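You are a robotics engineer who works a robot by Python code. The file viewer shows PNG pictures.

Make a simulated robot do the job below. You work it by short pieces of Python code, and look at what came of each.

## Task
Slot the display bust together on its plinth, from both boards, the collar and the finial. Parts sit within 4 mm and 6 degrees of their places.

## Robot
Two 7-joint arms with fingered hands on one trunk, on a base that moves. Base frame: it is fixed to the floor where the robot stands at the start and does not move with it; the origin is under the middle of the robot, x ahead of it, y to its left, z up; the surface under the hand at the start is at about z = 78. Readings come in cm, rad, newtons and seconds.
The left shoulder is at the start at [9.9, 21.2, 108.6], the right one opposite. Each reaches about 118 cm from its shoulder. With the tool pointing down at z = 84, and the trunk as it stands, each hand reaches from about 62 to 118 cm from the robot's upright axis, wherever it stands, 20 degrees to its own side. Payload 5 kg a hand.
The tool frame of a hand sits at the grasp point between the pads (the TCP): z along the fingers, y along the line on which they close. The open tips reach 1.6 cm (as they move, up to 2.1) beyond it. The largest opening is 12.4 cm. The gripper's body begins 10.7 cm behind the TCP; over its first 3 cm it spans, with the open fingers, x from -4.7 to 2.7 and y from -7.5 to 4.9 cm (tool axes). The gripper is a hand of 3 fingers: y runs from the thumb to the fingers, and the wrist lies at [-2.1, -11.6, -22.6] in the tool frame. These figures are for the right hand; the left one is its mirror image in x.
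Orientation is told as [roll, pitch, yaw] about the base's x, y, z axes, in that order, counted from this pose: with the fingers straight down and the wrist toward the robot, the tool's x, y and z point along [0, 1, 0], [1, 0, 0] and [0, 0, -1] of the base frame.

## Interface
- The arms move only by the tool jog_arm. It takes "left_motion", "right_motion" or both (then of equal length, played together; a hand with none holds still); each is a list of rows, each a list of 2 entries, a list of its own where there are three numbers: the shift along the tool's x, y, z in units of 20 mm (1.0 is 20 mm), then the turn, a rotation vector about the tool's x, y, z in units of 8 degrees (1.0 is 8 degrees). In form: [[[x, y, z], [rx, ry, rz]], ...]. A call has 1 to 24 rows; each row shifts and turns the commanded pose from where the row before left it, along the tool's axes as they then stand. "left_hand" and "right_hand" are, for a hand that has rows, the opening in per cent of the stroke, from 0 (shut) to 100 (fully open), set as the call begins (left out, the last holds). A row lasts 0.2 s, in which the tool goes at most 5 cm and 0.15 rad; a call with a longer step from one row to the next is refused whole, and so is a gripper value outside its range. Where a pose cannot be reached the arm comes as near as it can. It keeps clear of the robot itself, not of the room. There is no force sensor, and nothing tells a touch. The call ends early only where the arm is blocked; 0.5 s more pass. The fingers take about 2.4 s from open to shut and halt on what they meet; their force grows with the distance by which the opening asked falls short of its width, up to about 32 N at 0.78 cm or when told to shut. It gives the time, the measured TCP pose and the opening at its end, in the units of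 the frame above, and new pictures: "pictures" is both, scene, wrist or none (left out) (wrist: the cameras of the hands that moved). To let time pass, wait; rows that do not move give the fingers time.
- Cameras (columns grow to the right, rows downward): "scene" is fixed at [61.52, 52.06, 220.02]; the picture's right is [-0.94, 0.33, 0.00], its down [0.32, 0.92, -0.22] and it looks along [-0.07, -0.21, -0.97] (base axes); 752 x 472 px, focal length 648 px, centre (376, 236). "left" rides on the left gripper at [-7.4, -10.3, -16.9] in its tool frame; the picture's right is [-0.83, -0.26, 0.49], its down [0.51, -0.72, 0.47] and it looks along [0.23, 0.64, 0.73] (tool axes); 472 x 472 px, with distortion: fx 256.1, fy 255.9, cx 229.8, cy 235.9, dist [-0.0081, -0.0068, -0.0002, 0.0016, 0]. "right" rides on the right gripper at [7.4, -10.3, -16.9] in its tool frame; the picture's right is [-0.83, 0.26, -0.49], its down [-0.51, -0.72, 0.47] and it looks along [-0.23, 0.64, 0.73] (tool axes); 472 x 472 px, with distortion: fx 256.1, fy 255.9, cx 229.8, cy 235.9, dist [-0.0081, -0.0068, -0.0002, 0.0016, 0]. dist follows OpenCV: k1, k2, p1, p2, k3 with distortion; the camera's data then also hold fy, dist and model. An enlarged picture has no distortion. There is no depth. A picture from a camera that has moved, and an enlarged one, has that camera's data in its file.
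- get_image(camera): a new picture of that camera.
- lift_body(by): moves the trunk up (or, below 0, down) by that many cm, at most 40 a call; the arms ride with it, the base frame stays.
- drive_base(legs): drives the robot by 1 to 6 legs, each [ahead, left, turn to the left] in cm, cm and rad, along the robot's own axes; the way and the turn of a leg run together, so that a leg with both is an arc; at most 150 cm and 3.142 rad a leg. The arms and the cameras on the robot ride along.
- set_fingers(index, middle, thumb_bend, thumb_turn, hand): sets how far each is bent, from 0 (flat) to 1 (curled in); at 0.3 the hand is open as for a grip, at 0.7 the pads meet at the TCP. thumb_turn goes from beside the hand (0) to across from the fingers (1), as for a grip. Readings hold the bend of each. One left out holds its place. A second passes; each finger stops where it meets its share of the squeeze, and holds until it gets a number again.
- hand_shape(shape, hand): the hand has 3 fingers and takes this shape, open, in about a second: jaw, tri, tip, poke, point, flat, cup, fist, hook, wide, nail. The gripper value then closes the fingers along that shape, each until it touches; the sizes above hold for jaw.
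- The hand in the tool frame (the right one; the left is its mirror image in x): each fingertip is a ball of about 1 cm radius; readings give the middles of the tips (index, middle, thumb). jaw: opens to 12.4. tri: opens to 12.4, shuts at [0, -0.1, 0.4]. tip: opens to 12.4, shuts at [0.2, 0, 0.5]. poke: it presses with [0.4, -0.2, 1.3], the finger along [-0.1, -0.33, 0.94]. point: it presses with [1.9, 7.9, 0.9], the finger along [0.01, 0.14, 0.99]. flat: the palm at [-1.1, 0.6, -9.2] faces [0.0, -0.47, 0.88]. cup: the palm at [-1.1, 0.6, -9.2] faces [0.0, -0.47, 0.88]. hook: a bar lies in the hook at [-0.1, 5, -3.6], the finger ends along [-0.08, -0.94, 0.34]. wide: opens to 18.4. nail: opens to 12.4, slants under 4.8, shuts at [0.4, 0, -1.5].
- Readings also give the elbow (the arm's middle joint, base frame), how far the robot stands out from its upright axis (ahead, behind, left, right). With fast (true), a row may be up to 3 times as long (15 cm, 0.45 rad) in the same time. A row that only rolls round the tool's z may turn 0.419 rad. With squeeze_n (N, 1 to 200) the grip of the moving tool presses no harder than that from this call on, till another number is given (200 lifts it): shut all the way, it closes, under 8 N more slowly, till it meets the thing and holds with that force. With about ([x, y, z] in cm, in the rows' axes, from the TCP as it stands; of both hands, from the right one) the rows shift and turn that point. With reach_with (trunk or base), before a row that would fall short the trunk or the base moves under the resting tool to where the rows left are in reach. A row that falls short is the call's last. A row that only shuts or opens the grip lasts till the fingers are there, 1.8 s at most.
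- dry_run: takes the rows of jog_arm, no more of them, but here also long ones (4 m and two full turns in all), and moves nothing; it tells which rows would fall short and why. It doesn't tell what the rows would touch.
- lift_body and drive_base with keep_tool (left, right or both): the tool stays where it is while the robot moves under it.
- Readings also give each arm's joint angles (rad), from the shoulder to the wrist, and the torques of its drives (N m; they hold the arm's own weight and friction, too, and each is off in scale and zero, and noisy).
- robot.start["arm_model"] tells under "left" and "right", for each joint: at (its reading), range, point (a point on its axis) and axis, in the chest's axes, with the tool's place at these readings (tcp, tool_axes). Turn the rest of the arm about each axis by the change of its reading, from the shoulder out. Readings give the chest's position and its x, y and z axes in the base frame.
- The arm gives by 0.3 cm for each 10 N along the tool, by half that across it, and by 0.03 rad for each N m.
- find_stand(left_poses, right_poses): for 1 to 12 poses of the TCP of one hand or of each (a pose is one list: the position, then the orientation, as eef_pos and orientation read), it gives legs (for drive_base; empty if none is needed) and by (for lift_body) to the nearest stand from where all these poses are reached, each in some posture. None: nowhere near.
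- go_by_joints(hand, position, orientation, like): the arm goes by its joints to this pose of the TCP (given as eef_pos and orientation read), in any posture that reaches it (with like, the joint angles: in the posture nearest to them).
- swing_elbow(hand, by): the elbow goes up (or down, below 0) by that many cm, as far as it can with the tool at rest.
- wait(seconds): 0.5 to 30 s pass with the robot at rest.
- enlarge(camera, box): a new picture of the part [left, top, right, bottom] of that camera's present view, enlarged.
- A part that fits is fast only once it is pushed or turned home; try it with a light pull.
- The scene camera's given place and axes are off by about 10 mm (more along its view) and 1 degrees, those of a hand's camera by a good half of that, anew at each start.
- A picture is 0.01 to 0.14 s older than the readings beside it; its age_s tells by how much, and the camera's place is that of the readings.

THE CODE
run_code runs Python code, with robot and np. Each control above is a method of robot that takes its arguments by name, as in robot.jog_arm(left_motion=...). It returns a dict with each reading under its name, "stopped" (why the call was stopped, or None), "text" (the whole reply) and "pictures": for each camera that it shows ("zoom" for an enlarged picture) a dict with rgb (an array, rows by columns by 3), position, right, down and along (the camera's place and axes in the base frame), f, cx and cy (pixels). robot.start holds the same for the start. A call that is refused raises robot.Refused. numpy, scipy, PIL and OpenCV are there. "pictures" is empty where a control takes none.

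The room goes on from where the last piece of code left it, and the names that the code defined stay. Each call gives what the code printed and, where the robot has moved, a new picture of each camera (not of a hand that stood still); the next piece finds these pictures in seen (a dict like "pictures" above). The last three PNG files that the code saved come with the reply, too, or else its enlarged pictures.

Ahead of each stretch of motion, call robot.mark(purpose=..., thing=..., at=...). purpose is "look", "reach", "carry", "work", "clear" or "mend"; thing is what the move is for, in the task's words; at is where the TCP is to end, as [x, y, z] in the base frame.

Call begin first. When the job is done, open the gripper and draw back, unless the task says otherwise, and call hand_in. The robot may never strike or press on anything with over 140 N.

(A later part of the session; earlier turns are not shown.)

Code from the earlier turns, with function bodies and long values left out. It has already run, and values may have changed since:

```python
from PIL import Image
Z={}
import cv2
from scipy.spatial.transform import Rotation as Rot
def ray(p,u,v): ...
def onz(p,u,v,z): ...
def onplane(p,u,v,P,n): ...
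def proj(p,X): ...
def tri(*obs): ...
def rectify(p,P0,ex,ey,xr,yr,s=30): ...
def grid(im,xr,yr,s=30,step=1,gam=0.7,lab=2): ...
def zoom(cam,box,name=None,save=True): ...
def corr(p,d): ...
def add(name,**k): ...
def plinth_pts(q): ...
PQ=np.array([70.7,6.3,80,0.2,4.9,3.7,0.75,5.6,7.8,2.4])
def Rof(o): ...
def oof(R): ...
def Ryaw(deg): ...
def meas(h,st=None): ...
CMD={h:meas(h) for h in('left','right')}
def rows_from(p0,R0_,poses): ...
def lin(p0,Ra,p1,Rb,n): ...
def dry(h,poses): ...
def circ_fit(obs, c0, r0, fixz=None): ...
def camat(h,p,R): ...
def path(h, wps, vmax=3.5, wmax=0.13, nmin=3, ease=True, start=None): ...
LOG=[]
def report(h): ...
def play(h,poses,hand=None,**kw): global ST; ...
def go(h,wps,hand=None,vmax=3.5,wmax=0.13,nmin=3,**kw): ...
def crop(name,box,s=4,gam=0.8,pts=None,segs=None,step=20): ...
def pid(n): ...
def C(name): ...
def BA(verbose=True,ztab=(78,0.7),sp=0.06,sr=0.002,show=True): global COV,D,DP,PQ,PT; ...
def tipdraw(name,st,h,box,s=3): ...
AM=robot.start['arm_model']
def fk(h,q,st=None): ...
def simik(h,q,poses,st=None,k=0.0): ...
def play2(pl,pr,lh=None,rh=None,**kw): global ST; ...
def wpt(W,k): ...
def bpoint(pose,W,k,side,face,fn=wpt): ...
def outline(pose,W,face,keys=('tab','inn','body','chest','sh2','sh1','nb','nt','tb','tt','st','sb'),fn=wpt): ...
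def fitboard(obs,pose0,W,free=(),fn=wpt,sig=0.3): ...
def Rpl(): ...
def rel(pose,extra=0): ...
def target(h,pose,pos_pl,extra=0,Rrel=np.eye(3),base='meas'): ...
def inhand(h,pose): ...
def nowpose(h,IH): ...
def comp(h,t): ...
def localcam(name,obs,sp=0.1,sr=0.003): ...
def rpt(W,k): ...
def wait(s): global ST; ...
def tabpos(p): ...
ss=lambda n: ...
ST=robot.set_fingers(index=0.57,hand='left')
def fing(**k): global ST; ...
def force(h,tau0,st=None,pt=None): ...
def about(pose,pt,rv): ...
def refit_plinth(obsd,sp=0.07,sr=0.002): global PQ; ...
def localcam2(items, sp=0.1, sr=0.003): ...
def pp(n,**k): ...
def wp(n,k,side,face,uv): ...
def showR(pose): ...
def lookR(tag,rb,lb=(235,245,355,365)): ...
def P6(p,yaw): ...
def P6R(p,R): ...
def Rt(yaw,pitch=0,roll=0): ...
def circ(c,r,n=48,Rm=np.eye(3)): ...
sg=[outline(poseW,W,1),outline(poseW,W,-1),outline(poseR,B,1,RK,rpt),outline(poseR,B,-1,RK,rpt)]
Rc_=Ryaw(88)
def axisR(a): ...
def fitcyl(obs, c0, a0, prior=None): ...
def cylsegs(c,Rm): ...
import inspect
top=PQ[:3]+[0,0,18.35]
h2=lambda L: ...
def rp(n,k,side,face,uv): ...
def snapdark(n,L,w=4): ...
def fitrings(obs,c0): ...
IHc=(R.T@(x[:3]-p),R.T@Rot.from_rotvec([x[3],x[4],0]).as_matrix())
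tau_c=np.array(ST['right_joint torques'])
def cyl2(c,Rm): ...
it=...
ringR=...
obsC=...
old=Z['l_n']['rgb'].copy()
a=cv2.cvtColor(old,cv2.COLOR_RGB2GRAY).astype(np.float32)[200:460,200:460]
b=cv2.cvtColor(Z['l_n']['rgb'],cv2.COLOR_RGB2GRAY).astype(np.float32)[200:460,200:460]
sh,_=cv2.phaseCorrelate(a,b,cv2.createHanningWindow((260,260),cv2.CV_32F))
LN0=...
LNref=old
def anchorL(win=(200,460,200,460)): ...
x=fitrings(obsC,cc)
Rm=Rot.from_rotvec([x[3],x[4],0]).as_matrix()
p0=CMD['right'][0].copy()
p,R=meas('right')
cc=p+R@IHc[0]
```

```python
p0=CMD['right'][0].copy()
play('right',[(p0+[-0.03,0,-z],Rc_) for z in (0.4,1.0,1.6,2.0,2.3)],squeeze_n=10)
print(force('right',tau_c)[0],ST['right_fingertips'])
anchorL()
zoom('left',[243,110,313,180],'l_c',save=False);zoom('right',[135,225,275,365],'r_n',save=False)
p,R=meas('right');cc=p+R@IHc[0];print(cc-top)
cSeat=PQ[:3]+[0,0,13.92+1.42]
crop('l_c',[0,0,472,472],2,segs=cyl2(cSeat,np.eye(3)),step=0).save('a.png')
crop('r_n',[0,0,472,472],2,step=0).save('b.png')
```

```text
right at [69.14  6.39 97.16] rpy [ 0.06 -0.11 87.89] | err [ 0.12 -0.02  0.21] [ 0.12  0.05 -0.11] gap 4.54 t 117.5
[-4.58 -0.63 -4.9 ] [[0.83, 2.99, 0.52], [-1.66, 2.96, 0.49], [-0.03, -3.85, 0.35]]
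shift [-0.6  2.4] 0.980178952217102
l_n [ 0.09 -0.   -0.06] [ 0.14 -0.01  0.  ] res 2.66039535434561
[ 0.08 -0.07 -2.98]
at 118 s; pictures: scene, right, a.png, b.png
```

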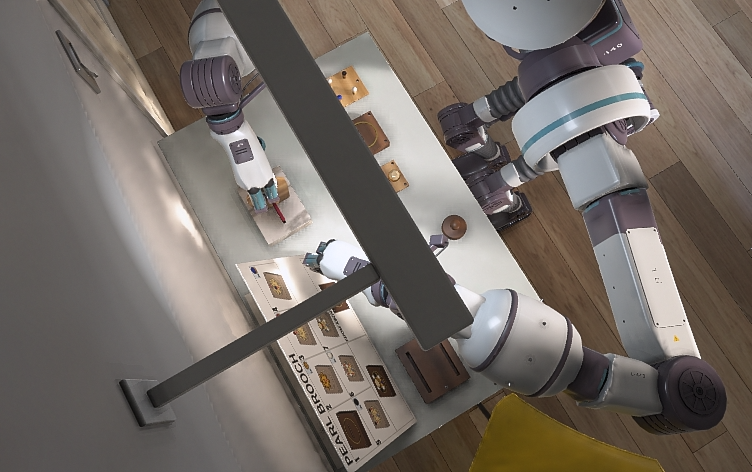

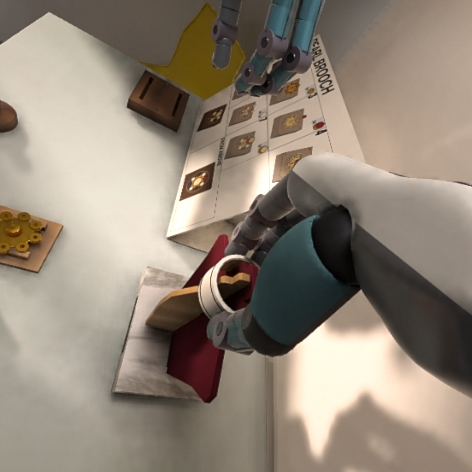

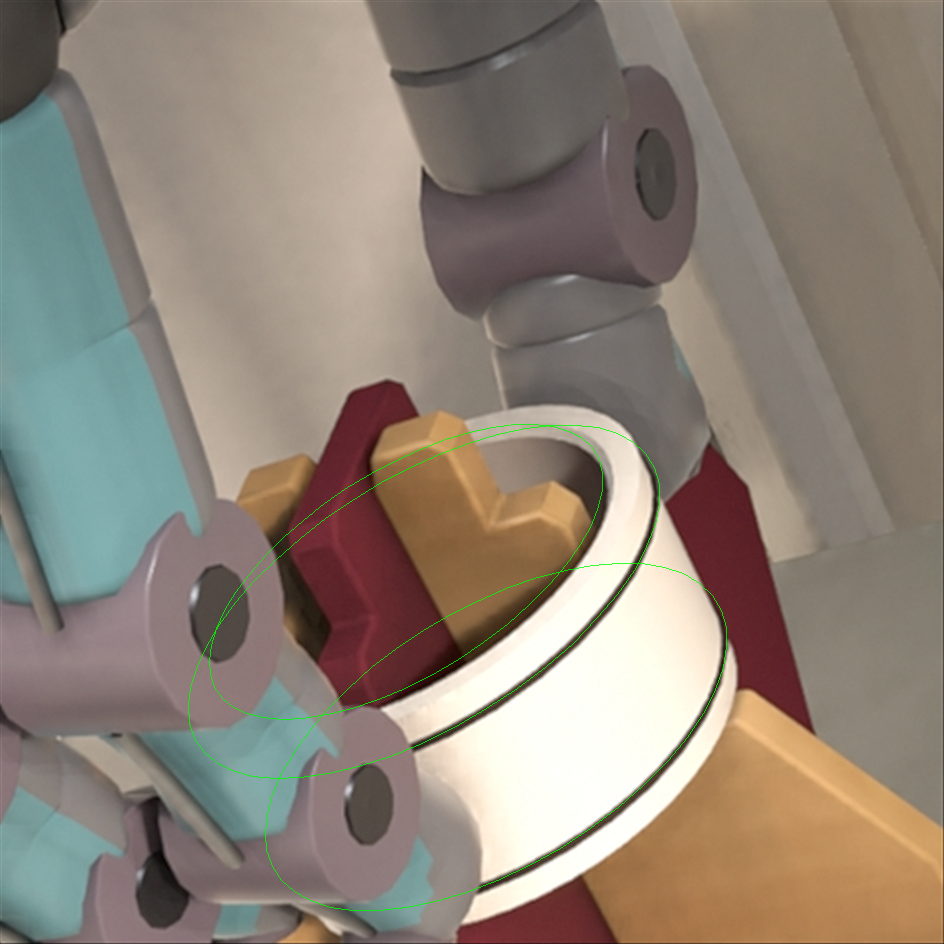

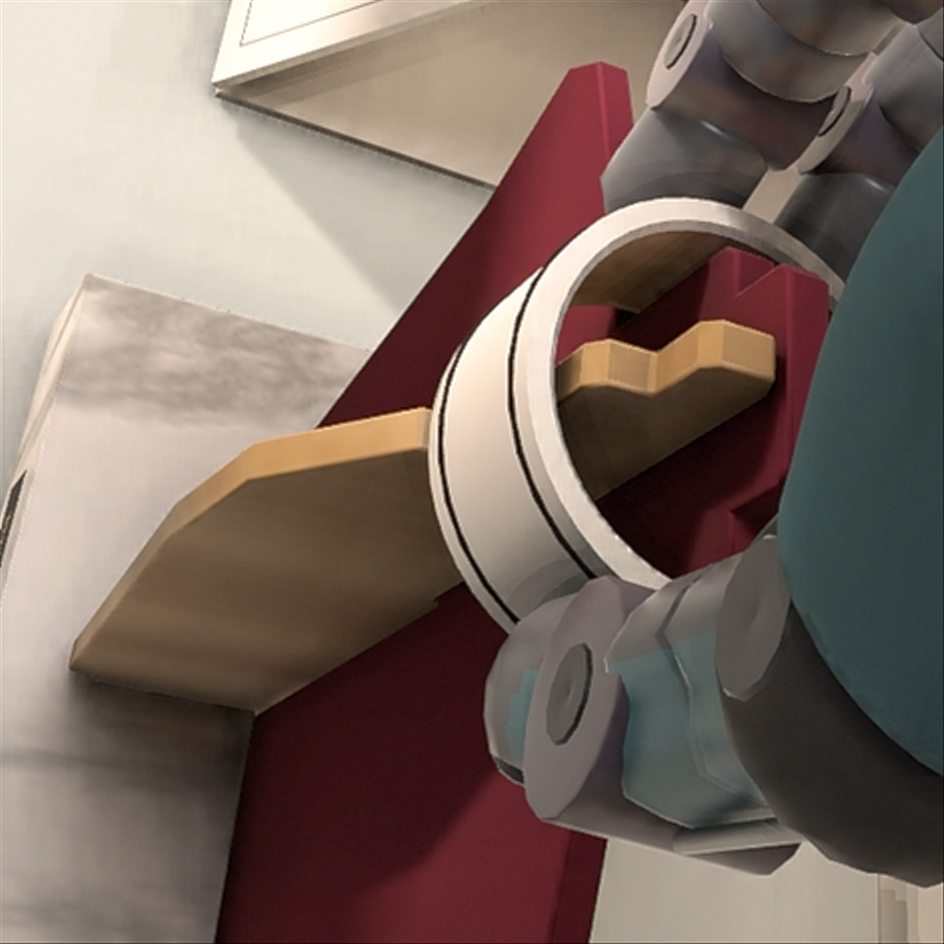

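```python
robot.mark(purpose='clear',thing='collar',at=[69.0,6.4,104])
p0=CMD['right'][0].copy()
play('right',[(p0+[0,0,0.1],Rc_),(p0+[0,0,0.2],Rc_),(p0+[0,0,0.25],Rc_),(p0+[0,0,0.3],Rc_),(p0+[0,0,0.6],Rc_),(p0+[0,0,1.3],Rc_),(p0+[0,0,2.3],Rc_)],hand=72,squeeze_n=10)
print(ST['right_fingertips'])
anchorL()
zoom('left',[243,110,323,190],'l_c',save=False)
crop('l_c',[0,0,472,472],2,segs=cyl2(cSeat,np.eye(3)),step=0).save('a.png')
zoom('scene',[425,200,485,260],'s_f',save=False)
crop('s_f',[0,0,Z['s_f']['rgb'].shape[1],Z['s_f']['rgb'].shape[0]],2,step=20).save('b.png')
```

```text
right at [69.16  6.43 99.21] rpy [ 0.06  0.   87.89] | err [ 0.14  0.02 -0.04] [ 0.    0.06 -0.11] gap 9.08 t 120.7
[[0.82, 5.32, 0.42], [-1.56, 5.42, 0.51], [0.0, -5.59, 0.39]]
shift [0.4 1.4] 0.9779276847839355
l_n [ 0.09 -0.   -0.08] [ 0.13 -0.02  0.01] res 2.819689155418473
at 121 s; pictures: scene, right, a.png, b.png
```

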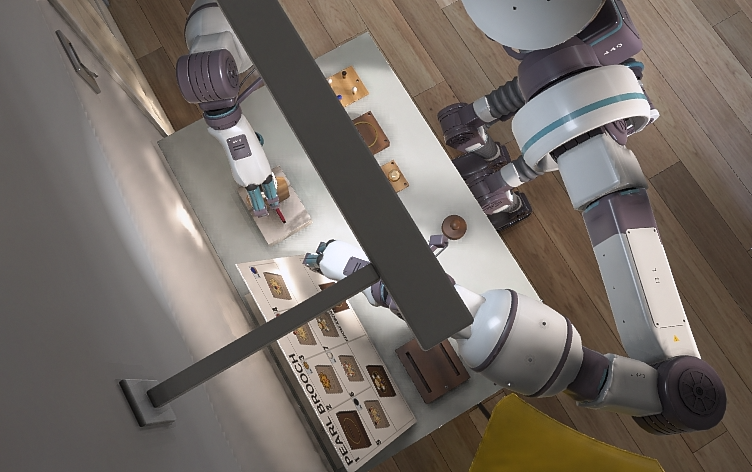

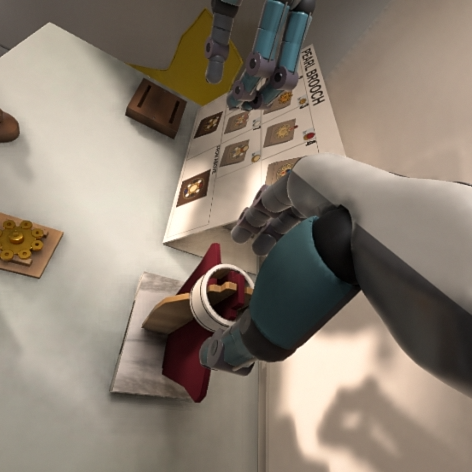

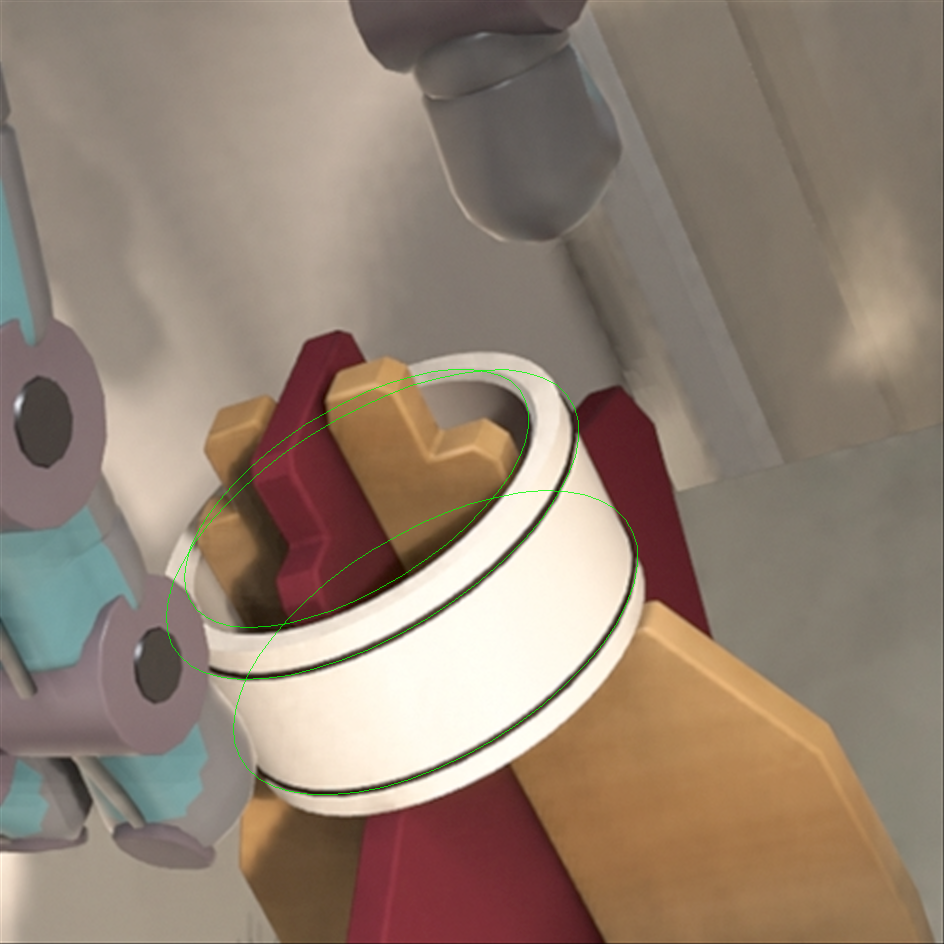

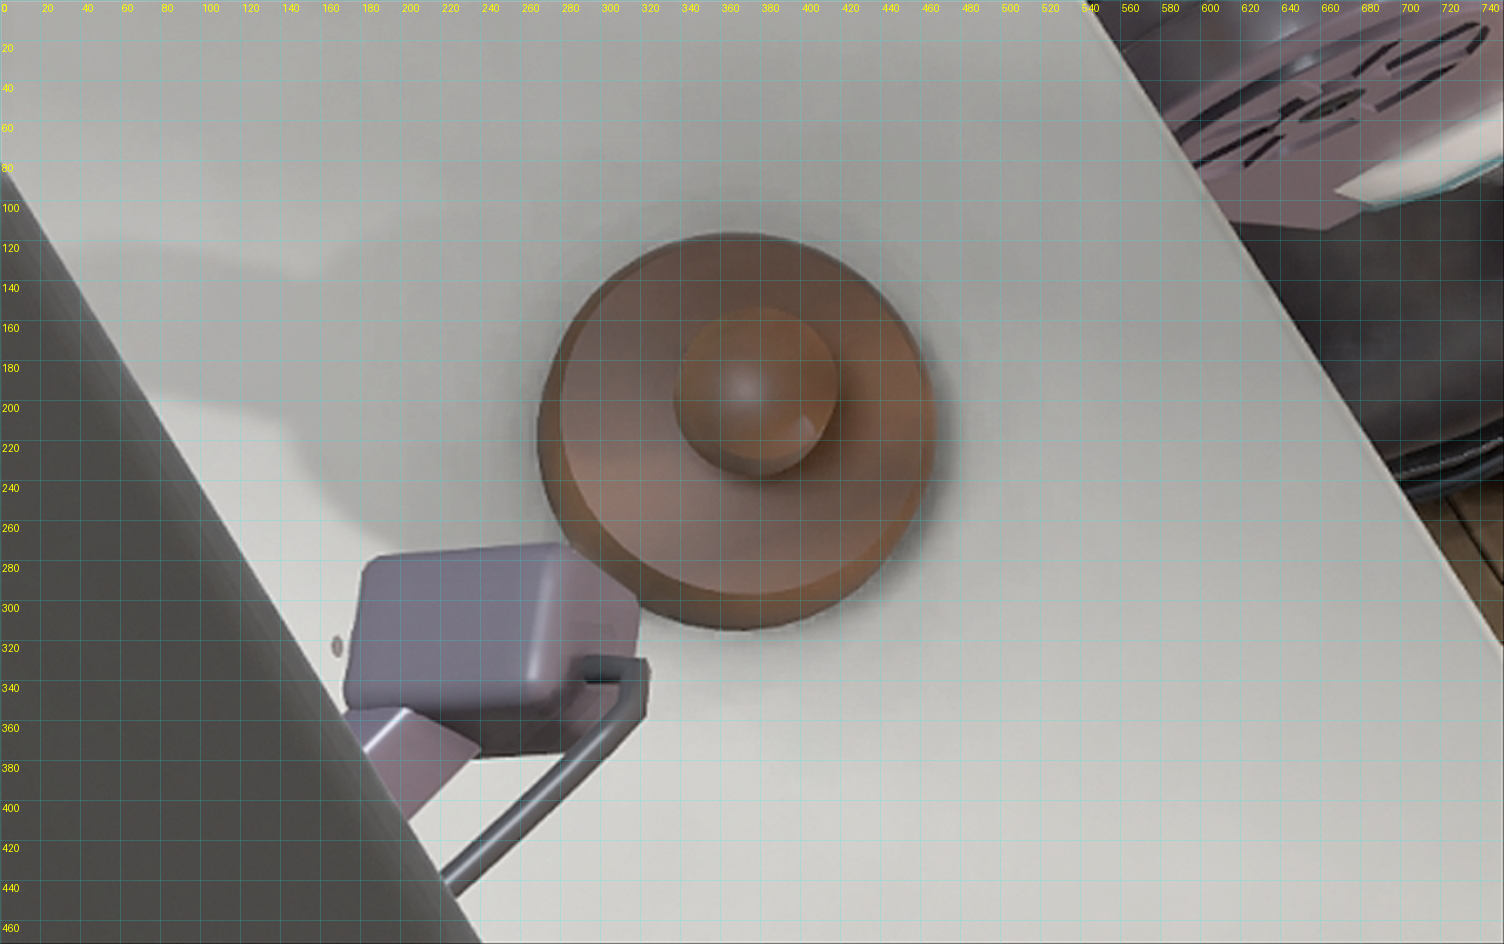

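```python
print(ST['right_elbow'],ST['left_elbow'],ST['right_joint angles'],AM['right']['range'])
for yawF in (100,108,116):
    poses=path('right',[((68.8,6.5,104),Rc_),((52,14,102),Ryaw((88+yawF)/2)),((33.4,24,88),Ryaw(yawF))],vmax=3.8)
    out=simik('right',ST['right_joint angles'],poses+[(np.array([33,24,80.3]),Ryaw(yawF))])
    print(yawF,len(poses))
    for (q,P),ps in list(zip(out,poses+[(np.array([33,24,80.3]),0)]))[::3]+[(out[-1],(np.array([33,24,80.3]),0))]: print(ps[0],'elbow',P[3],'q',q)
    print(dry('right',poses+[(np.array([33,24,80.3]),Ryaw(yawF))]))
zoom('right',[0,85,80,165],'r_f',save=False)
crop('r_f',[0,0,472,472],2,step=20).save('a.png')
```

```text
[53.56, -39.22, 99.04] [16.27, 68.43, 112.96] [1.941, 0.445, -0.934, 1.758, 1.614, -1.503, -0.293] [[-1.15192, 2.96706], [-0.40143, 2.56563], [-2.56563, 2.56563], [0.03491, 2.51327], [-2.86234, 2.86234], [-2.00713, 2.00713], [-3.00197, 3.00197]]
100 15
[ 68.92   6.45 101.14] elbow [ 53.72 -38.89 100.41] q [ 1.97  0.44 -0.92  1.75  1.63 -1.52 -0.28]
[ 62.04   9.52 103.19] elbow [ 54.36 -37.62 101.25] q [ 1.99  0.41 -0.92  1.88  1.65 -1.52 -0.15]
[ 52.36  13.87 101.83] elbow [ 55.15 -34.89 100.53] q [ 1.98  0.35 -0.96  2.06  1.62 -1.49  0.02]
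[44.33 18.12 96.23] elbow [ 55.46 -31.23  97.49] q [ 1.92  0.28 -1.06  2.2   1.49 -1.43  0.16]
[36.43 22.37 90.28] elbow [ 55.35 -25.97  94.08] q [ 1.86  0.17 -1.21  2.29  1.31 -1.4   0.29]
[33.  24.  80.3] elbow [ 52.9  -25.64  87.88] q [ 1.74  0.17 -1.39  2.3   1.1  -1.32  0.28]
[33.  24.  80.3] elbow [ 52.9  -25.64  87.88] q [ 1.74  0.17 -1.39  2.3   1.1  -1.32  0.28]
every row is in reach
right fingertips at the last pose, as now bent (base frame): [[31.3, 29.2, 79.8], [33.7, 29.7, 79.8], [34.1, 18.6, 79.9]]
108 15
[ 68.92   6.45 101.14] elbow [ 53.72 -38.89 100.41] q [ 1.97  0.44 -0.92  1.75  1.63 -1.52 -0.28]
[ 62.04   9.52 103.19] elbow [ 54.42 -37.43 101.18] q [ 1.99  0.41 -0.92  1.87  1.66 -1.53 -0.18]
[ 52.36  13.87 101.83] elbow [ 55.22 -34.48 100.26] q [ 1.97  0.34 -0.95  2.04  1.65 -1.5  -0.05]
[44.33 18.12 96.23] elbow [ 55.44 -30.78  97.02] q [ 1.91  0.27 -1.05  2.17  1.54 -1.44  0.05]
[36.43 22.37 90.28] elbow [ 55.19 -25.67  93.5 ] q [ 1.85  0.16 -1.19  2.25  1.39 -1.39  0.13]
[33.  24.  80.3] elbow [ 52.68 -25.43  87.4 ] q [ 1.72  0.16 -1.37  2.27  1.19 -1.31  0.11]
[33.  24.  80.3] elbow [ 52.68 -25.43  87.4 ] q [ 1.72  0.16 -1.37  2.27  1.19 -1.31  0.11]
every row is in reach
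right fingertips at the last pose, as now bent (base frame): [[30.5, 28.9, 79.8], [32.9, 29.7, 79.8], [34.8, 18.7, 79.9]]
116 15
[ 68.92   6.45 101.14] elbow [ 53.72 -38.89 100.41] q [ 1.97  0.44 -0.92  1.75  1.63 -1.52 -0.28]
[ 62.04   9.52 103.19] elbow [ 54.48 -37.23 101.12] q [ 1.98  0.4  -0.92  1.86  1.68 -1.54 -0.21]
[ 52.36  13.87 101.83] elbow [ 55.31 -34.02 100.02] q [ 1.97  0.33 -0.95  2.02  1.69 -1.51 -0.12]
[44.33 18.12 96.23] elbow [ 55.45 -30.21  96.61] q [ 1.9   0.25 -1.05  2.15  1.6  -1.45 -0.06]
[36.43 22.37 90.28] elbow [ 55.07 -25.13  93.  ] q [ 1.84  0.15 -1.18  2.22  1.47 -1.4  -0.01]
[33.  24.  80.3] elbow [ 52.53 -24.91  87.01] q [ 1.71  0.15 -1.35  2.23  1.29 -1.32 -0.06]
[33.  24.  80.3] elbow [ 52.53 -24.91  87.01] q [ 1.71  0.15 -1.35  2.23  1.29 -1.32 -0.06]
every row is in reach
right fingertips at the last pose, as now bent (base frame): [[29.9, 28.5, 79.8], [32.2, 29.6, 79.8], [35.5, 19.0, 79.9]]
at 121 s; pictures: scene, a.png
```

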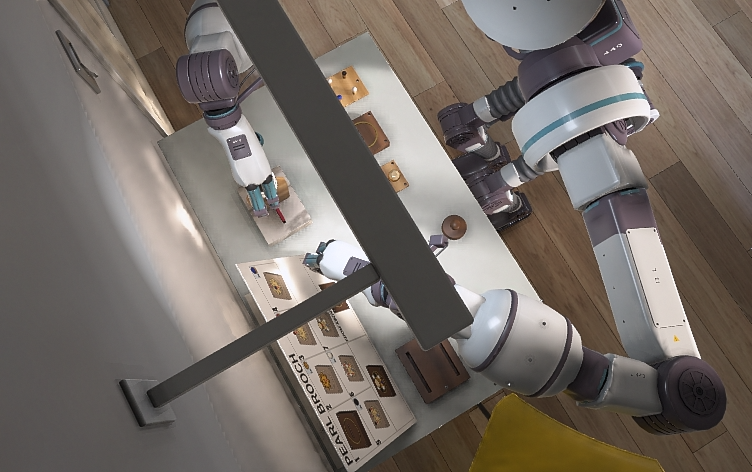

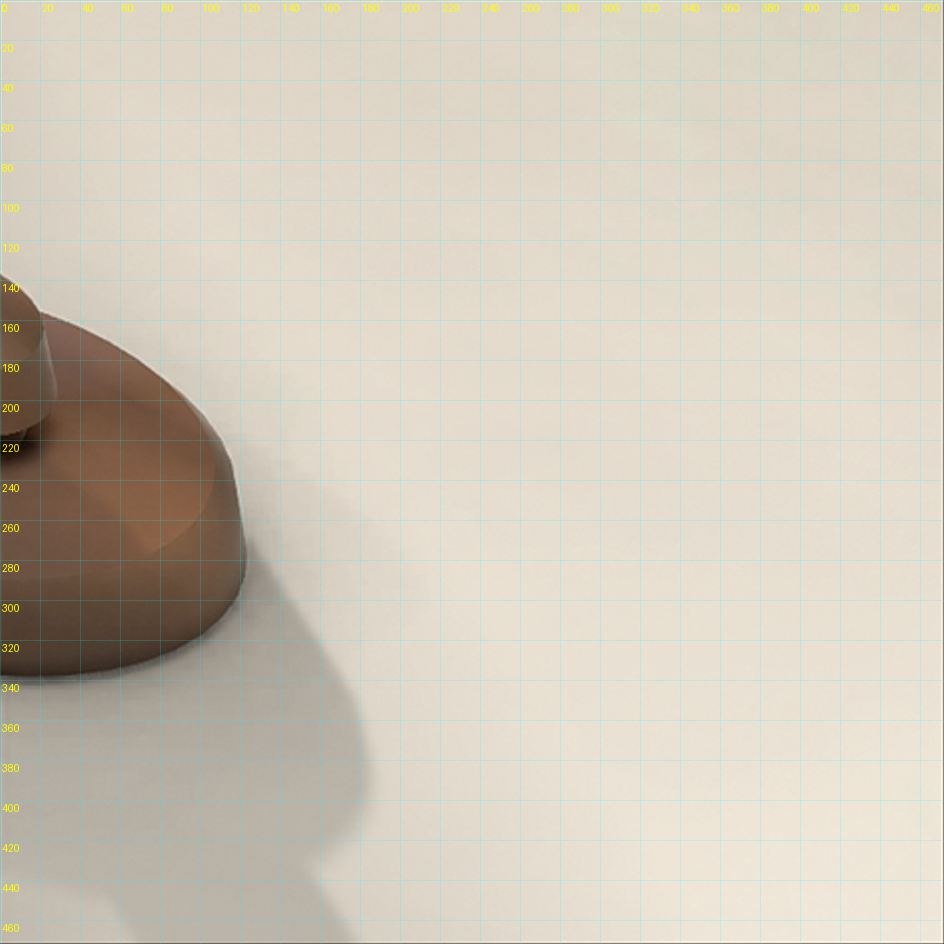

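```python
Rf_=Ryaw(104)
robot.mark(purpose='reach',thing='finial',at=[33.0,24.0,80.2])
poses=path('right',[((68.8,6.5,104.5),Rc_),((52,14,102.5),Ryaw(96)),((33.2,24,88),Rf_)],vmax=3.8)
print(np.array([q for q,_ in poses])[:5])
play('right',poses,hand=80,squeeze_n=10)
print(ST['right_elbow'],ST['right_joint angles'])
out=simik('right',ST['right_joint angles'],[(np.array([33,24,80.2]),Rf_)]);print(out[0][1][3],out[0][0])
```

```text
[[ 68.93   6.44 101.23]
 [ 68.28   6.73 103.83]
 [ 65.51   7.97 104.1 ]
 [ 62.21   9.44 103.72]
 [ 58.9   10.92 103.32]]
right at [33.28 24.24 88.05] rpy [ -0.06  -0.06 103.71] | err [0.08 0.24 0.05] [ 0.07 -0.04 -0.29] gap 9.95 t 124.1
[55.17, -23.37, 92.55] [1.84, 0.119, -1.262, 2.292, 1.285, -1.374, 0.26]
[ 52.95 -25.63  87.84] [ 1.74  0.17 -1.39  2.29  1.14 -1.31  0.2 ]
at 124 s; pictures: scene, right
```

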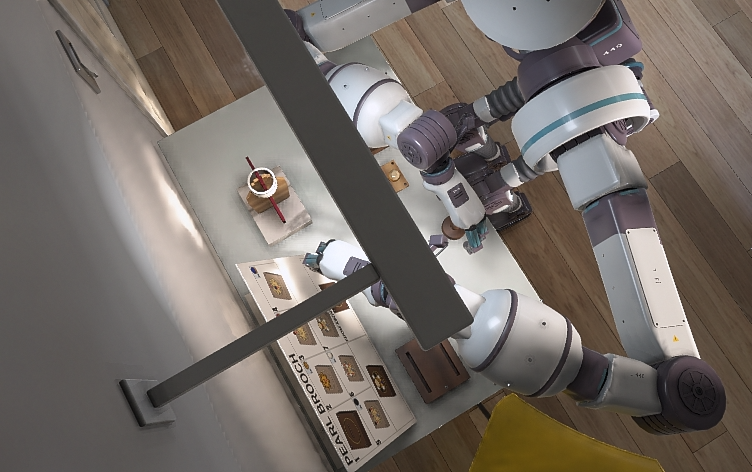

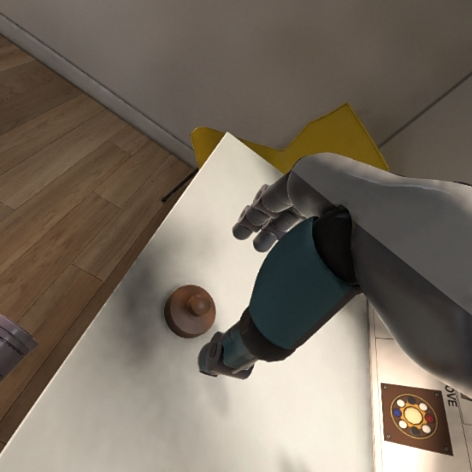

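```python
zoom('right',[150,270,230,350],'r_f',save=False)
crop('r_f',[0,0,472,472],2,gam=0.6,step=20).save('a.png')
zoom('left',[236,0,472,300],'l_e',save=False)
crop('l_e',[0,0,472,472],2,step=0).save('b.png')
Image.fromarray(robot.get_image(camera='left')['pictures']['left']['rgb']).resize((944,944)).save('c.png')
```

```text
at 124 s; pictures: a.png, b.png, c.png
```

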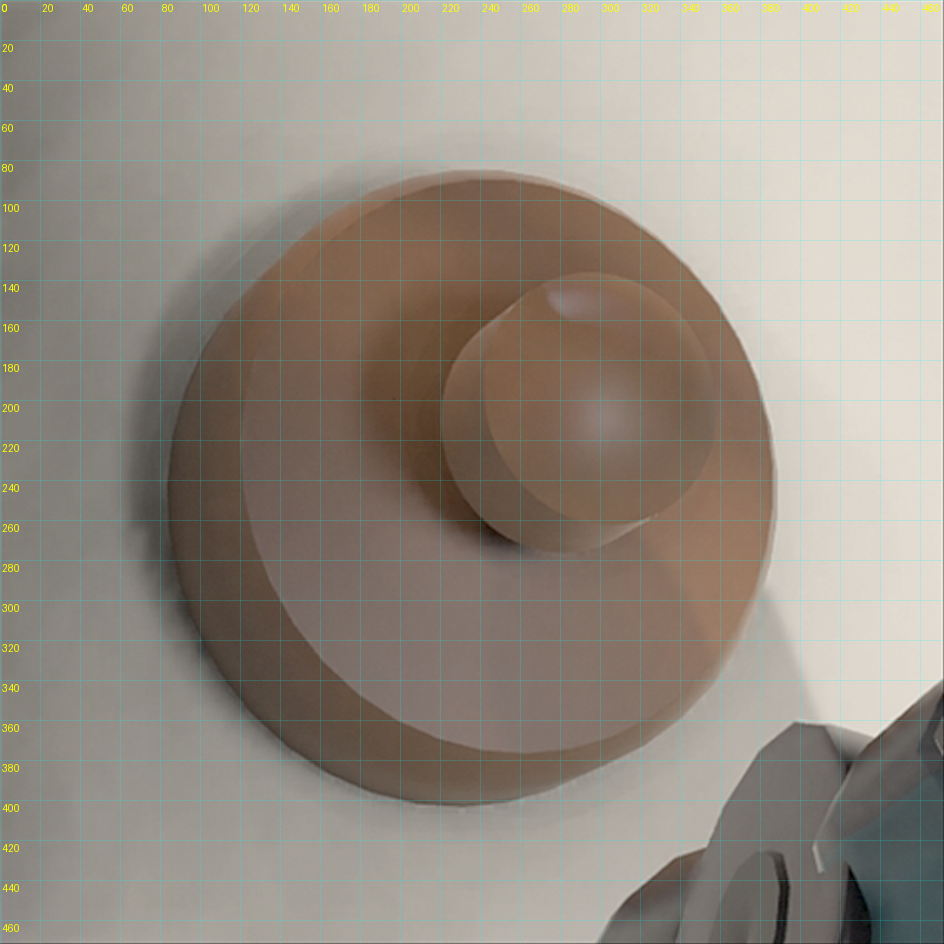

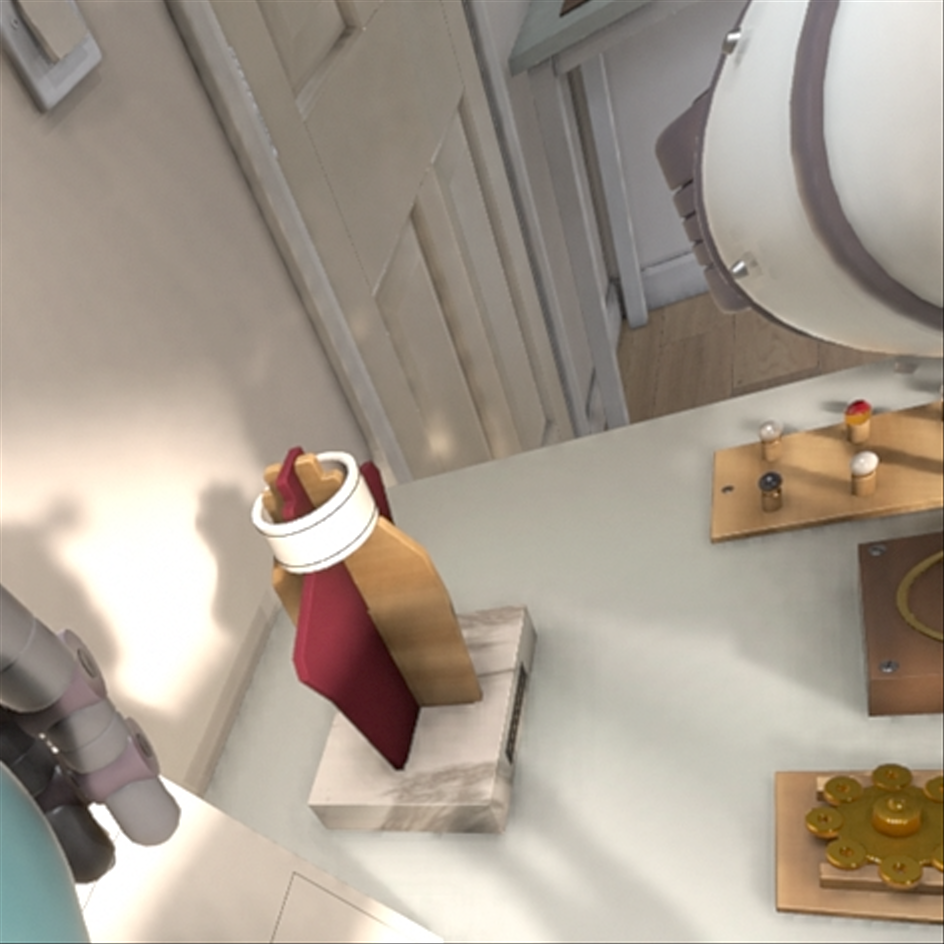

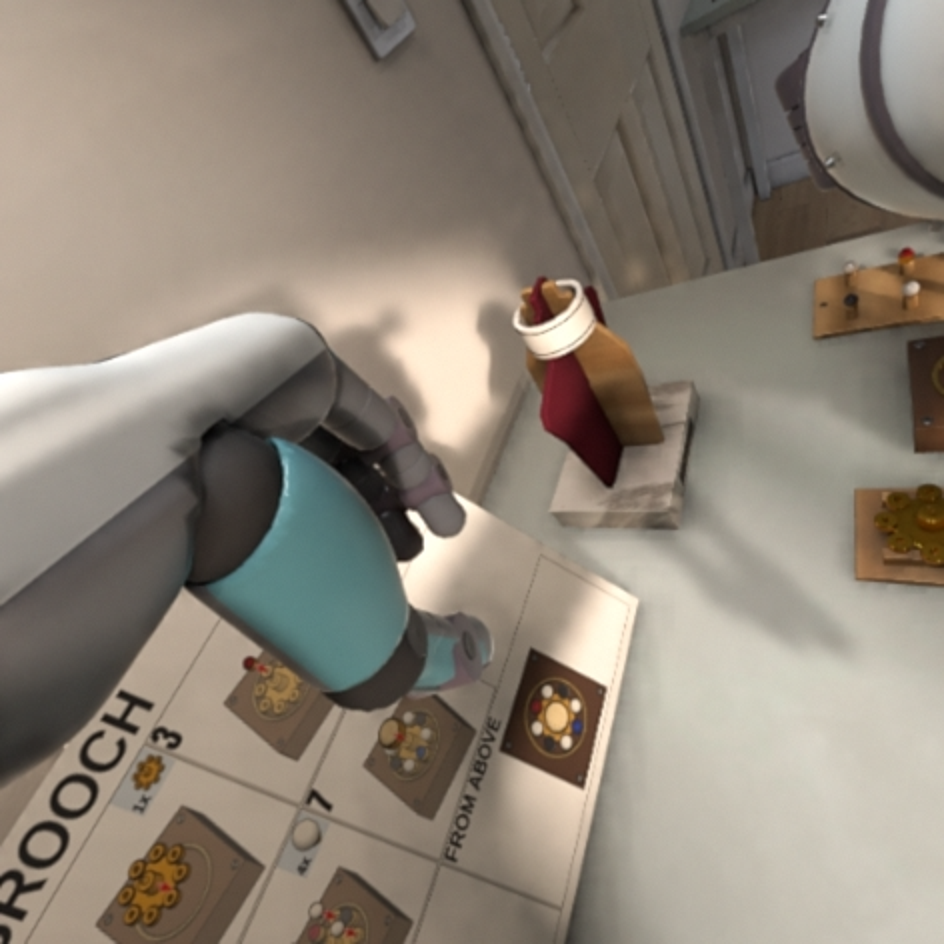

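```python
botR=[(84,245),(90,290),(112,335),(150,380),(190,398),(230,403),(270,397),(90,200)]
topR=[(121,215),(127,270),(150,318),(190,358),(240,375),(290,373),(340,349),(375,300),(386,240),(372,175),(330,118),(280,94),(230,90),(180,104)]
botS=[(269,215),(274,248),(283,268),(330,307),(368,315),(405,308),(435,287)]
topS=[(280,205),(288,246),(310,276),(345,294),(380,297),(420,284),(450,255),(467,205),(455,160),(420,126),(375,117),(330,126),(295,155)]
print(circ_fit([('r_f',botR)],[33,24,77.9],2.7,77.9),circ_fit([('s_f',botS)],[33,24,77.9],2.7,77.9))
for z in (79.4,79.7,80.0):print(z,circ_fit([('r_f',topR)],[33,24,z],2.7,z),circ_fit([('s_f',topS)],[33,24,z],2.7,z))
print(circ_fit([('r_f',topR),('s_f',topS)],[33,24,80],2.7))
knobR=[(242,190),(252,230),(280,256),(310,262),(342,246),(358,205),(345,165),(318,141),(285,137),(255,155)]
knobS=[(340,188),(352,217),(382,229),(410,216),(419,190),(408,163),(380,153),(352,163)]
print(circ_fit([('r_f',knobR),('s_f',knobS)],[33,24,83],1.1))
# elbow swing (null space)
q=np.array(ST['right_joint angles']);t0,R0,P0,_=fk('right',q)
for i in range(60):
    t,Rc,P,Ax=fk('right',q);J=np.r_[np.cross(Ax,(t-P)/100).T,Ax.T*0.3];n=np.linalg.svd(J)[2][-1]
    if fk('right',q+0.01*n)[2][3][2]<P[3][2]: n=-n
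    q=simik('right',q+0.02*n,[(t0,R0)])[0][0]
    if i%5==4:
        o=simik('right',q,[(np.array([33,24,80.2]),Rf_)])[0];print(fk('right',q)[2][3],q,'-> at grasp',o[1][3])
    if P[3][2]>108:break
```

```text
(array([32.88, 23.9 , 77.9 ,  2.8 ]), np.float64(0.036914120433376496)) (array([32.96, 23.97, 77.9 ,  2.76]), np.float64(0.0135793437896079))
79.4 (array([32.86, 23.87, 79.4 ,  2.6 ]), np.float64(0.04342752246399639)) (array([32.9 , 23.92, 79.4 ,  2.67]), np.float64(0.08490473405947219))
79.7 (array([32.81, 23.73, 79.7 ,  2.57]), np.float64(0.04291747795904577)) (array([32.96, 23.98, 79.7 ,  2.67]), np.float64(0.08472349859730466))
80.0 (array([32.76, 23.58, 80.  ,  2.53]), np.float64(0.04240743205926867)) (array([33.02, 24.04, 80.  ,  2.66]), np.float64(0.08454232837077758))
(array([32.88, 23.91, 79.29,  2.64]), np.float64(0.12216935151763897))
(array([32.9 , 23.92, 81.16,  1.1 ]), np.float64(0.036198576640168456))
[ 55.96 -24.19  95.32] [ 1.9   0.14 -1.3   2.29  1.3  -1.31  0.28] -> at grasp [ 54.02 -26.07  90.31]
[ 56.59 -24.86  97.93] [ 1.96  0.15 -1.34  2.29  1.32 -1.25  0.3 ] -> at grasp [ 54.96 -26.39  92.84]
[ 57.08 -25.42 100.59] [ 2.02  0.16 -1.39  2.29  1.34 -1.19  0.31] -> at grasp [ 55.77 -26.59  95.43]
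[ 57.43 -25.86 103.29] [ 2.08  0.17 -1.43  2.29  1.36 -1.12  0.33] -> at grasp [ 56.44 -26.68  98.07]
[ 57.63 -26.19 106.  ] [ 2.14  0.18 -1.47  2.29  1.37 -1.06  0.34] -> at grasp [ 56.98 -26.65 100.73]
[ 57.68 -26.39 108.74] [ 2.2   0.18 -1.52  2.29  1.39 -1.    0.36] -> at grasp [ 57.37 -26.51 103.42]
at 124 s; pictures: none, as the robot has not moved
```

```python
cF=np.array([32.89,23.91,77.9])
print(circ_fit([('r_f',[(221,210),(228,240),(245,263),(275,277),(300,274),(224,185)])],[32.9,23.9,80.4],1.1,80.4))
tF=cF+[0,0,3.55]-Rf_@np.array([-0.35,-0.15,0]);print(tF)
robot.mark(purpose='reach',thing='finial',at=[float(v) for v in tF])
ST=robot.swing_elbow(hand='right',by=6);LOG.append(ST);report('right');print(ST['right_elbow'],ST['stopped'])
t1=tF+[-0.05,-0.15,2.0]
go('right',[(t1,Rf_)],hand=50,vmax=1.8,squeeze_n=10)
print(ST['right_elbow'],ST['right_fingertips'])
zoom('right',[160,220,300,360],'r_f2',save=False)
def finsegs(c,Rm=np.eye(3)): return [circ(c+Rm[:,2]*h,r,48,Rm) for r,h in ((2.79,0),(2.62,1.42),(1.1,3.26),(1.1,2.5))]
crop('r_f2',[0,0,472,472],2,gam=0.6,segs=finsegs(cF),step=20).save('a.png')
```

```text
(array([32.87, 23.85, 80.4 ,  1.12]), np.float64(0.01338283757140113))
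[32.51 23.97 81.45]
right at [33.3  24.2  88.03] rpy [ -0.11   0.06 103.71] | err [0.1  0.2  0.03] [ -0.04   0.03 103.44] gap 9.95 t 124.8
[56.19, -24.54, 97.49] None
right at [32.71 23.91 83.52] rpy [  0.06  -0.06 103.71] | err [0.25 0.09 0.07] [  0.19   0.11 103.44] gap 6.26 t 126.3
[55.59, -25.65, 94.27] [[0.9, 3.99, 0.44], [-1.45, 4.11, 0.51], [0.0, -4.24, 0.39]]
at 126 s; pictures: scene, right, a.png
```

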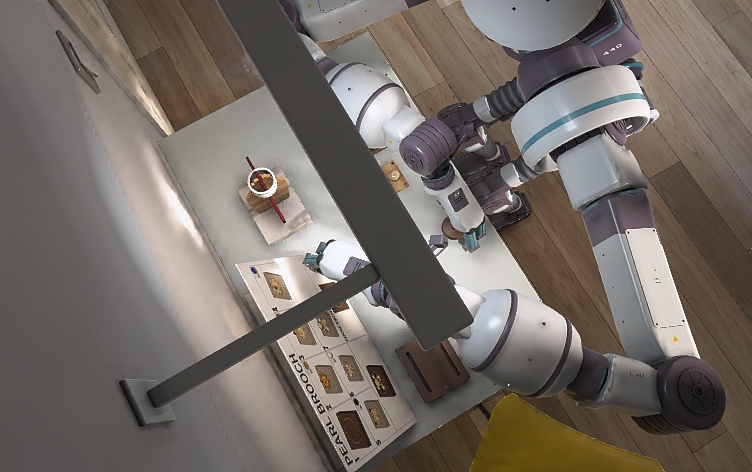

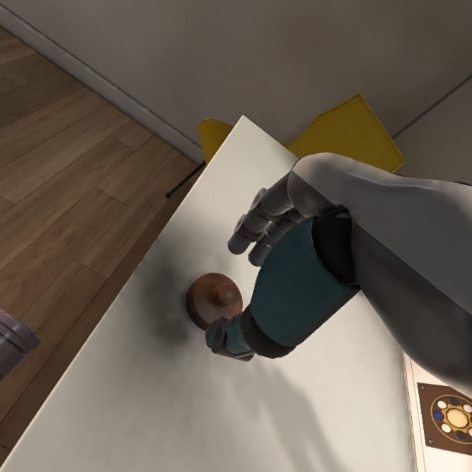

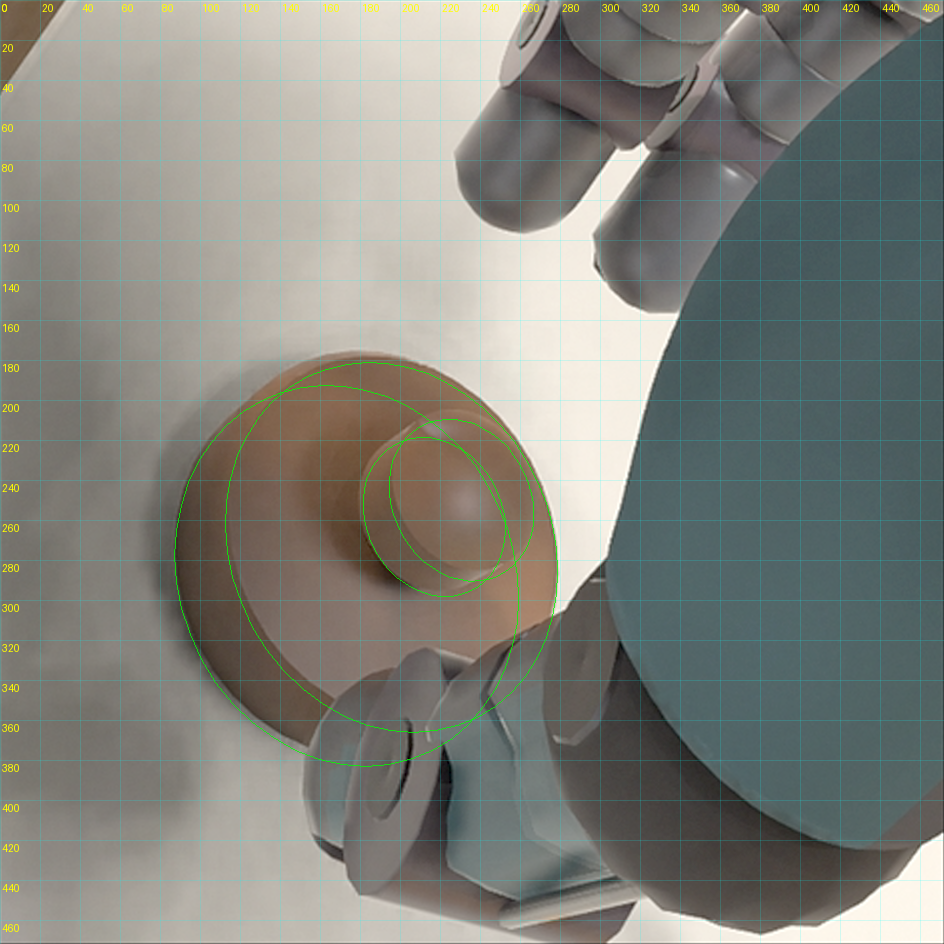

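```python
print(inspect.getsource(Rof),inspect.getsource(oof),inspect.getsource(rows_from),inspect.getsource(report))
R0=np.array([[0,1,0],[1,0,0],[0,0,-1.]])
report('right');print(np.abs(Ryaw(104)-Rf_).max(),np.abs(Ryaw(88)-Rc_).max())
print(circ_fit([('r_f2',[(113,250),(121,295),(140,326),(160,345),(122,215),(150,186),(185,178),(225,192),(262,230),(277,270)])],[33,24,79.32],2.6,79.32))
print(circ_fit([('r_f2',[(196,240),(203,268),(225,286),(250,283),(265,255),(255,220),(228,205),(205,215)])],[33,24,81.16],1.1,81.16))
```

```text
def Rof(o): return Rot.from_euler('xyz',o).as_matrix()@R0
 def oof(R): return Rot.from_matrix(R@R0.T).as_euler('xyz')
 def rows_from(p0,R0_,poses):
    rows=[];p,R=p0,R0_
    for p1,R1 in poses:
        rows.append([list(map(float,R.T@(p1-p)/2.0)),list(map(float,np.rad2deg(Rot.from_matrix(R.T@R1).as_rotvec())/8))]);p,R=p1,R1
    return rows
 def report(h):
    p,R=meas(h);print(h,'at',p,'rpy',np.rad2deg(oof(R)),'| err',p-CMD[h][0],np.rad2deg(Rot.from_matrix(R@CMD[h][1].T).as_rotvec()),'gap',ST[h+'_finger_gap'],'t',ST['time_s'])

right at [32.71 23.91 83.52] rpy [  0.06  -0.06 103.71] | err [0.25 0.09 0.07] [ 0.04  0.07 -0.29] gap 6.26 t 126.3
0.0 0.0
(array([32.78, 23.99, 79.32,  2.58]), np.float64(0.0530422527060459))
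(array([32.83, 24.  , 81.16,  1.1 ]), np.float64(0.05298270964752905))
at 126 s; pictures: none, as the robot has not moved
```

```python
cF=np.array([32.81,24.0,77.9])
tF=CMD['right'][0]+np.array([-0.25,0.13,-2.07])
robot.mark(purpose='reach',thing='finial',at=[float(v) for v in tF])
go('right',[(tF,Rf_)],vmax=1.0,squeeze_n=8)
tau_f=np.array(ST['right_joint torques'])
play('right',[CMD['right']],hand=0,squeeze_n=8)
print(ST['right_elbow'],ST['right_fingertips'],ST['right_bend'],force('right',tau_f)[0])
zoom('right',[175,225,295,345],'r_f3',save=False)
crop('r_f3',[0,0,472,472],2,gam=0.6,segs=finsegs(cF),step=20).save('a.png')
```

```text
right at [32.37 23.9  81.39] rpy [  0.06  -0.17 103.71] | err [ 0.16 -0.05  0.01] [ 0.15  0.1  -0.29] gap 6.26 t 127.4
right at [32.37 23.9  81.39] rpy [  0.06  -0.17 103.71] | err [ 0.16 -0.05  0.01] [ 0.15  0.1  -0.29] gap 1.21 t 129.9
[55.08, -25.65, 92.31] [[0.83, 0.89, 0.45], [-1.54, 1.6, 0.58], [-0.05, -2.23, 0.46]] [0.7, 0.66, 0.63, 1.0] [ 0.03  1.24 -3.75]
at 130 s; pictures: scene, right, a.png
```

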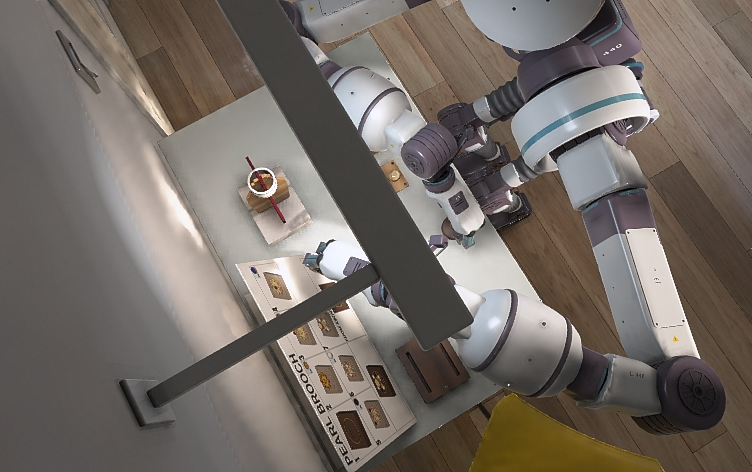

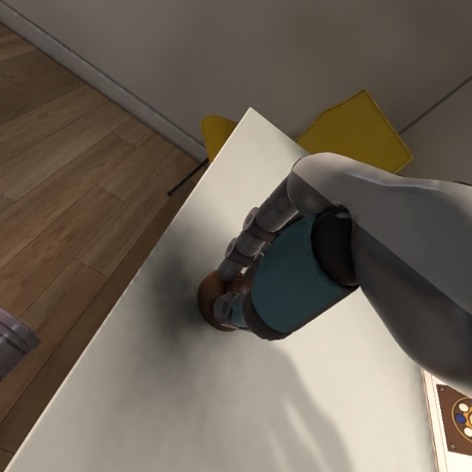

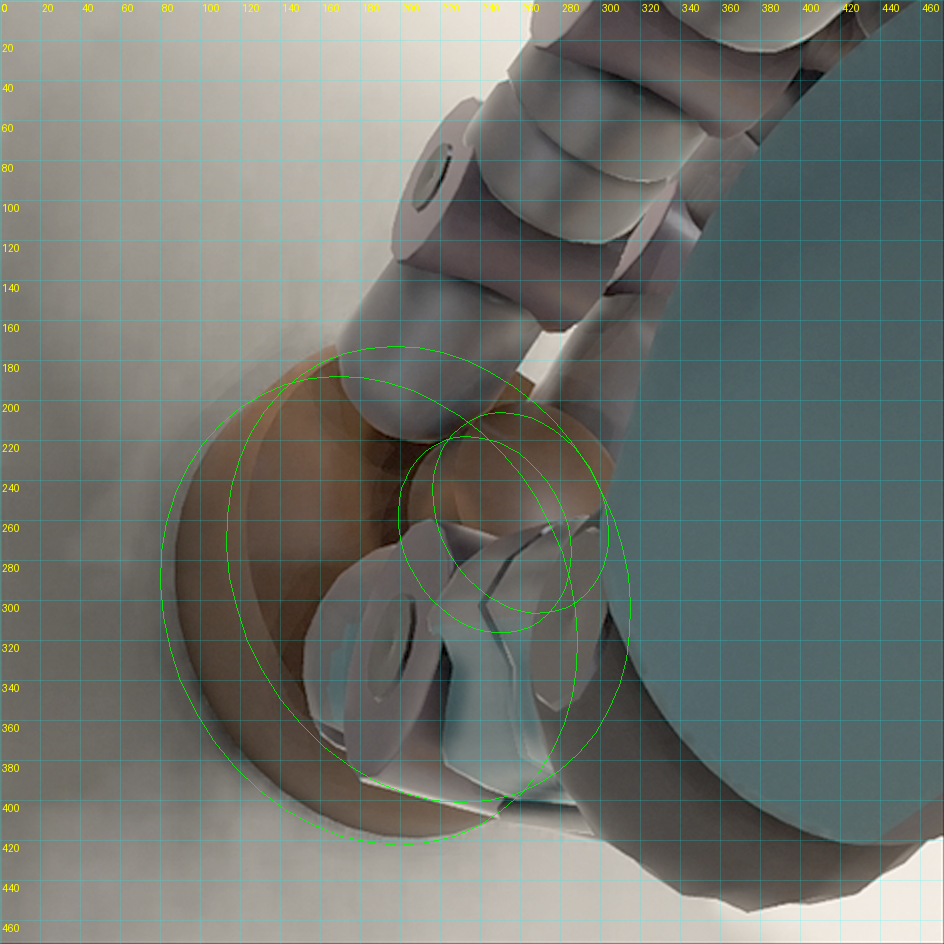

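```python
pg,Rg=meas('right')
botR=[(87,280),(92,325),(110,365),(140,397),(175,415),(205,419),(235,413),(94,240)]
topR=[(123,262),(128,300),(145,340),(130,220),(150,190)]
xb=circ_fit([('r_f3',botR)],[33,24,77.9],2.8,77.9);print(xb)
IHf=(Rg.T@(xb[0][:3]-pg),Rg.T);print(IHf[0])
robot.mark(purpose='carry',thing='finial',at=[69.0,6.5,101.6])
p0=CMD['right'][0].copy()
play('right',[(p0+[0,0,z],Rf_) for z in (0.3,1.0,2.0,3.3,4.3,4.8)],squeeze_n=8)
print(ST['right_fingertips'],ST['right_bend'])
zoom('right',[175,225,295,345],'r_f4',save=False)
p,R=meas('right')
crop('r_f4',[0,0,472,472],2,gam=0.6,segs=finsegs(p+R@IHf[0],R@IHf[1]),step=20).save('a.png')
```

```text
(array([32.87, 24.12, 77.9 ,  2.77]), np.float64(0.02805142011033679))
[-0.54  0.08  3.49]
right at [32.5  24.06 86.29] rpy [  0.06  -0.17 103.71] | err [0.29 0.11 0.11] [ 0.15  0.1  -0.29] gap 0.92 t 131.6
[[0.94, 0.72, 0.33], [-1.54, 1.6, 0.58], [0.07, -1.72, 0.36]] [0.71, 0.66, 0.65, 1.0]
at 132 s; pictures: scene, right, a.png
```

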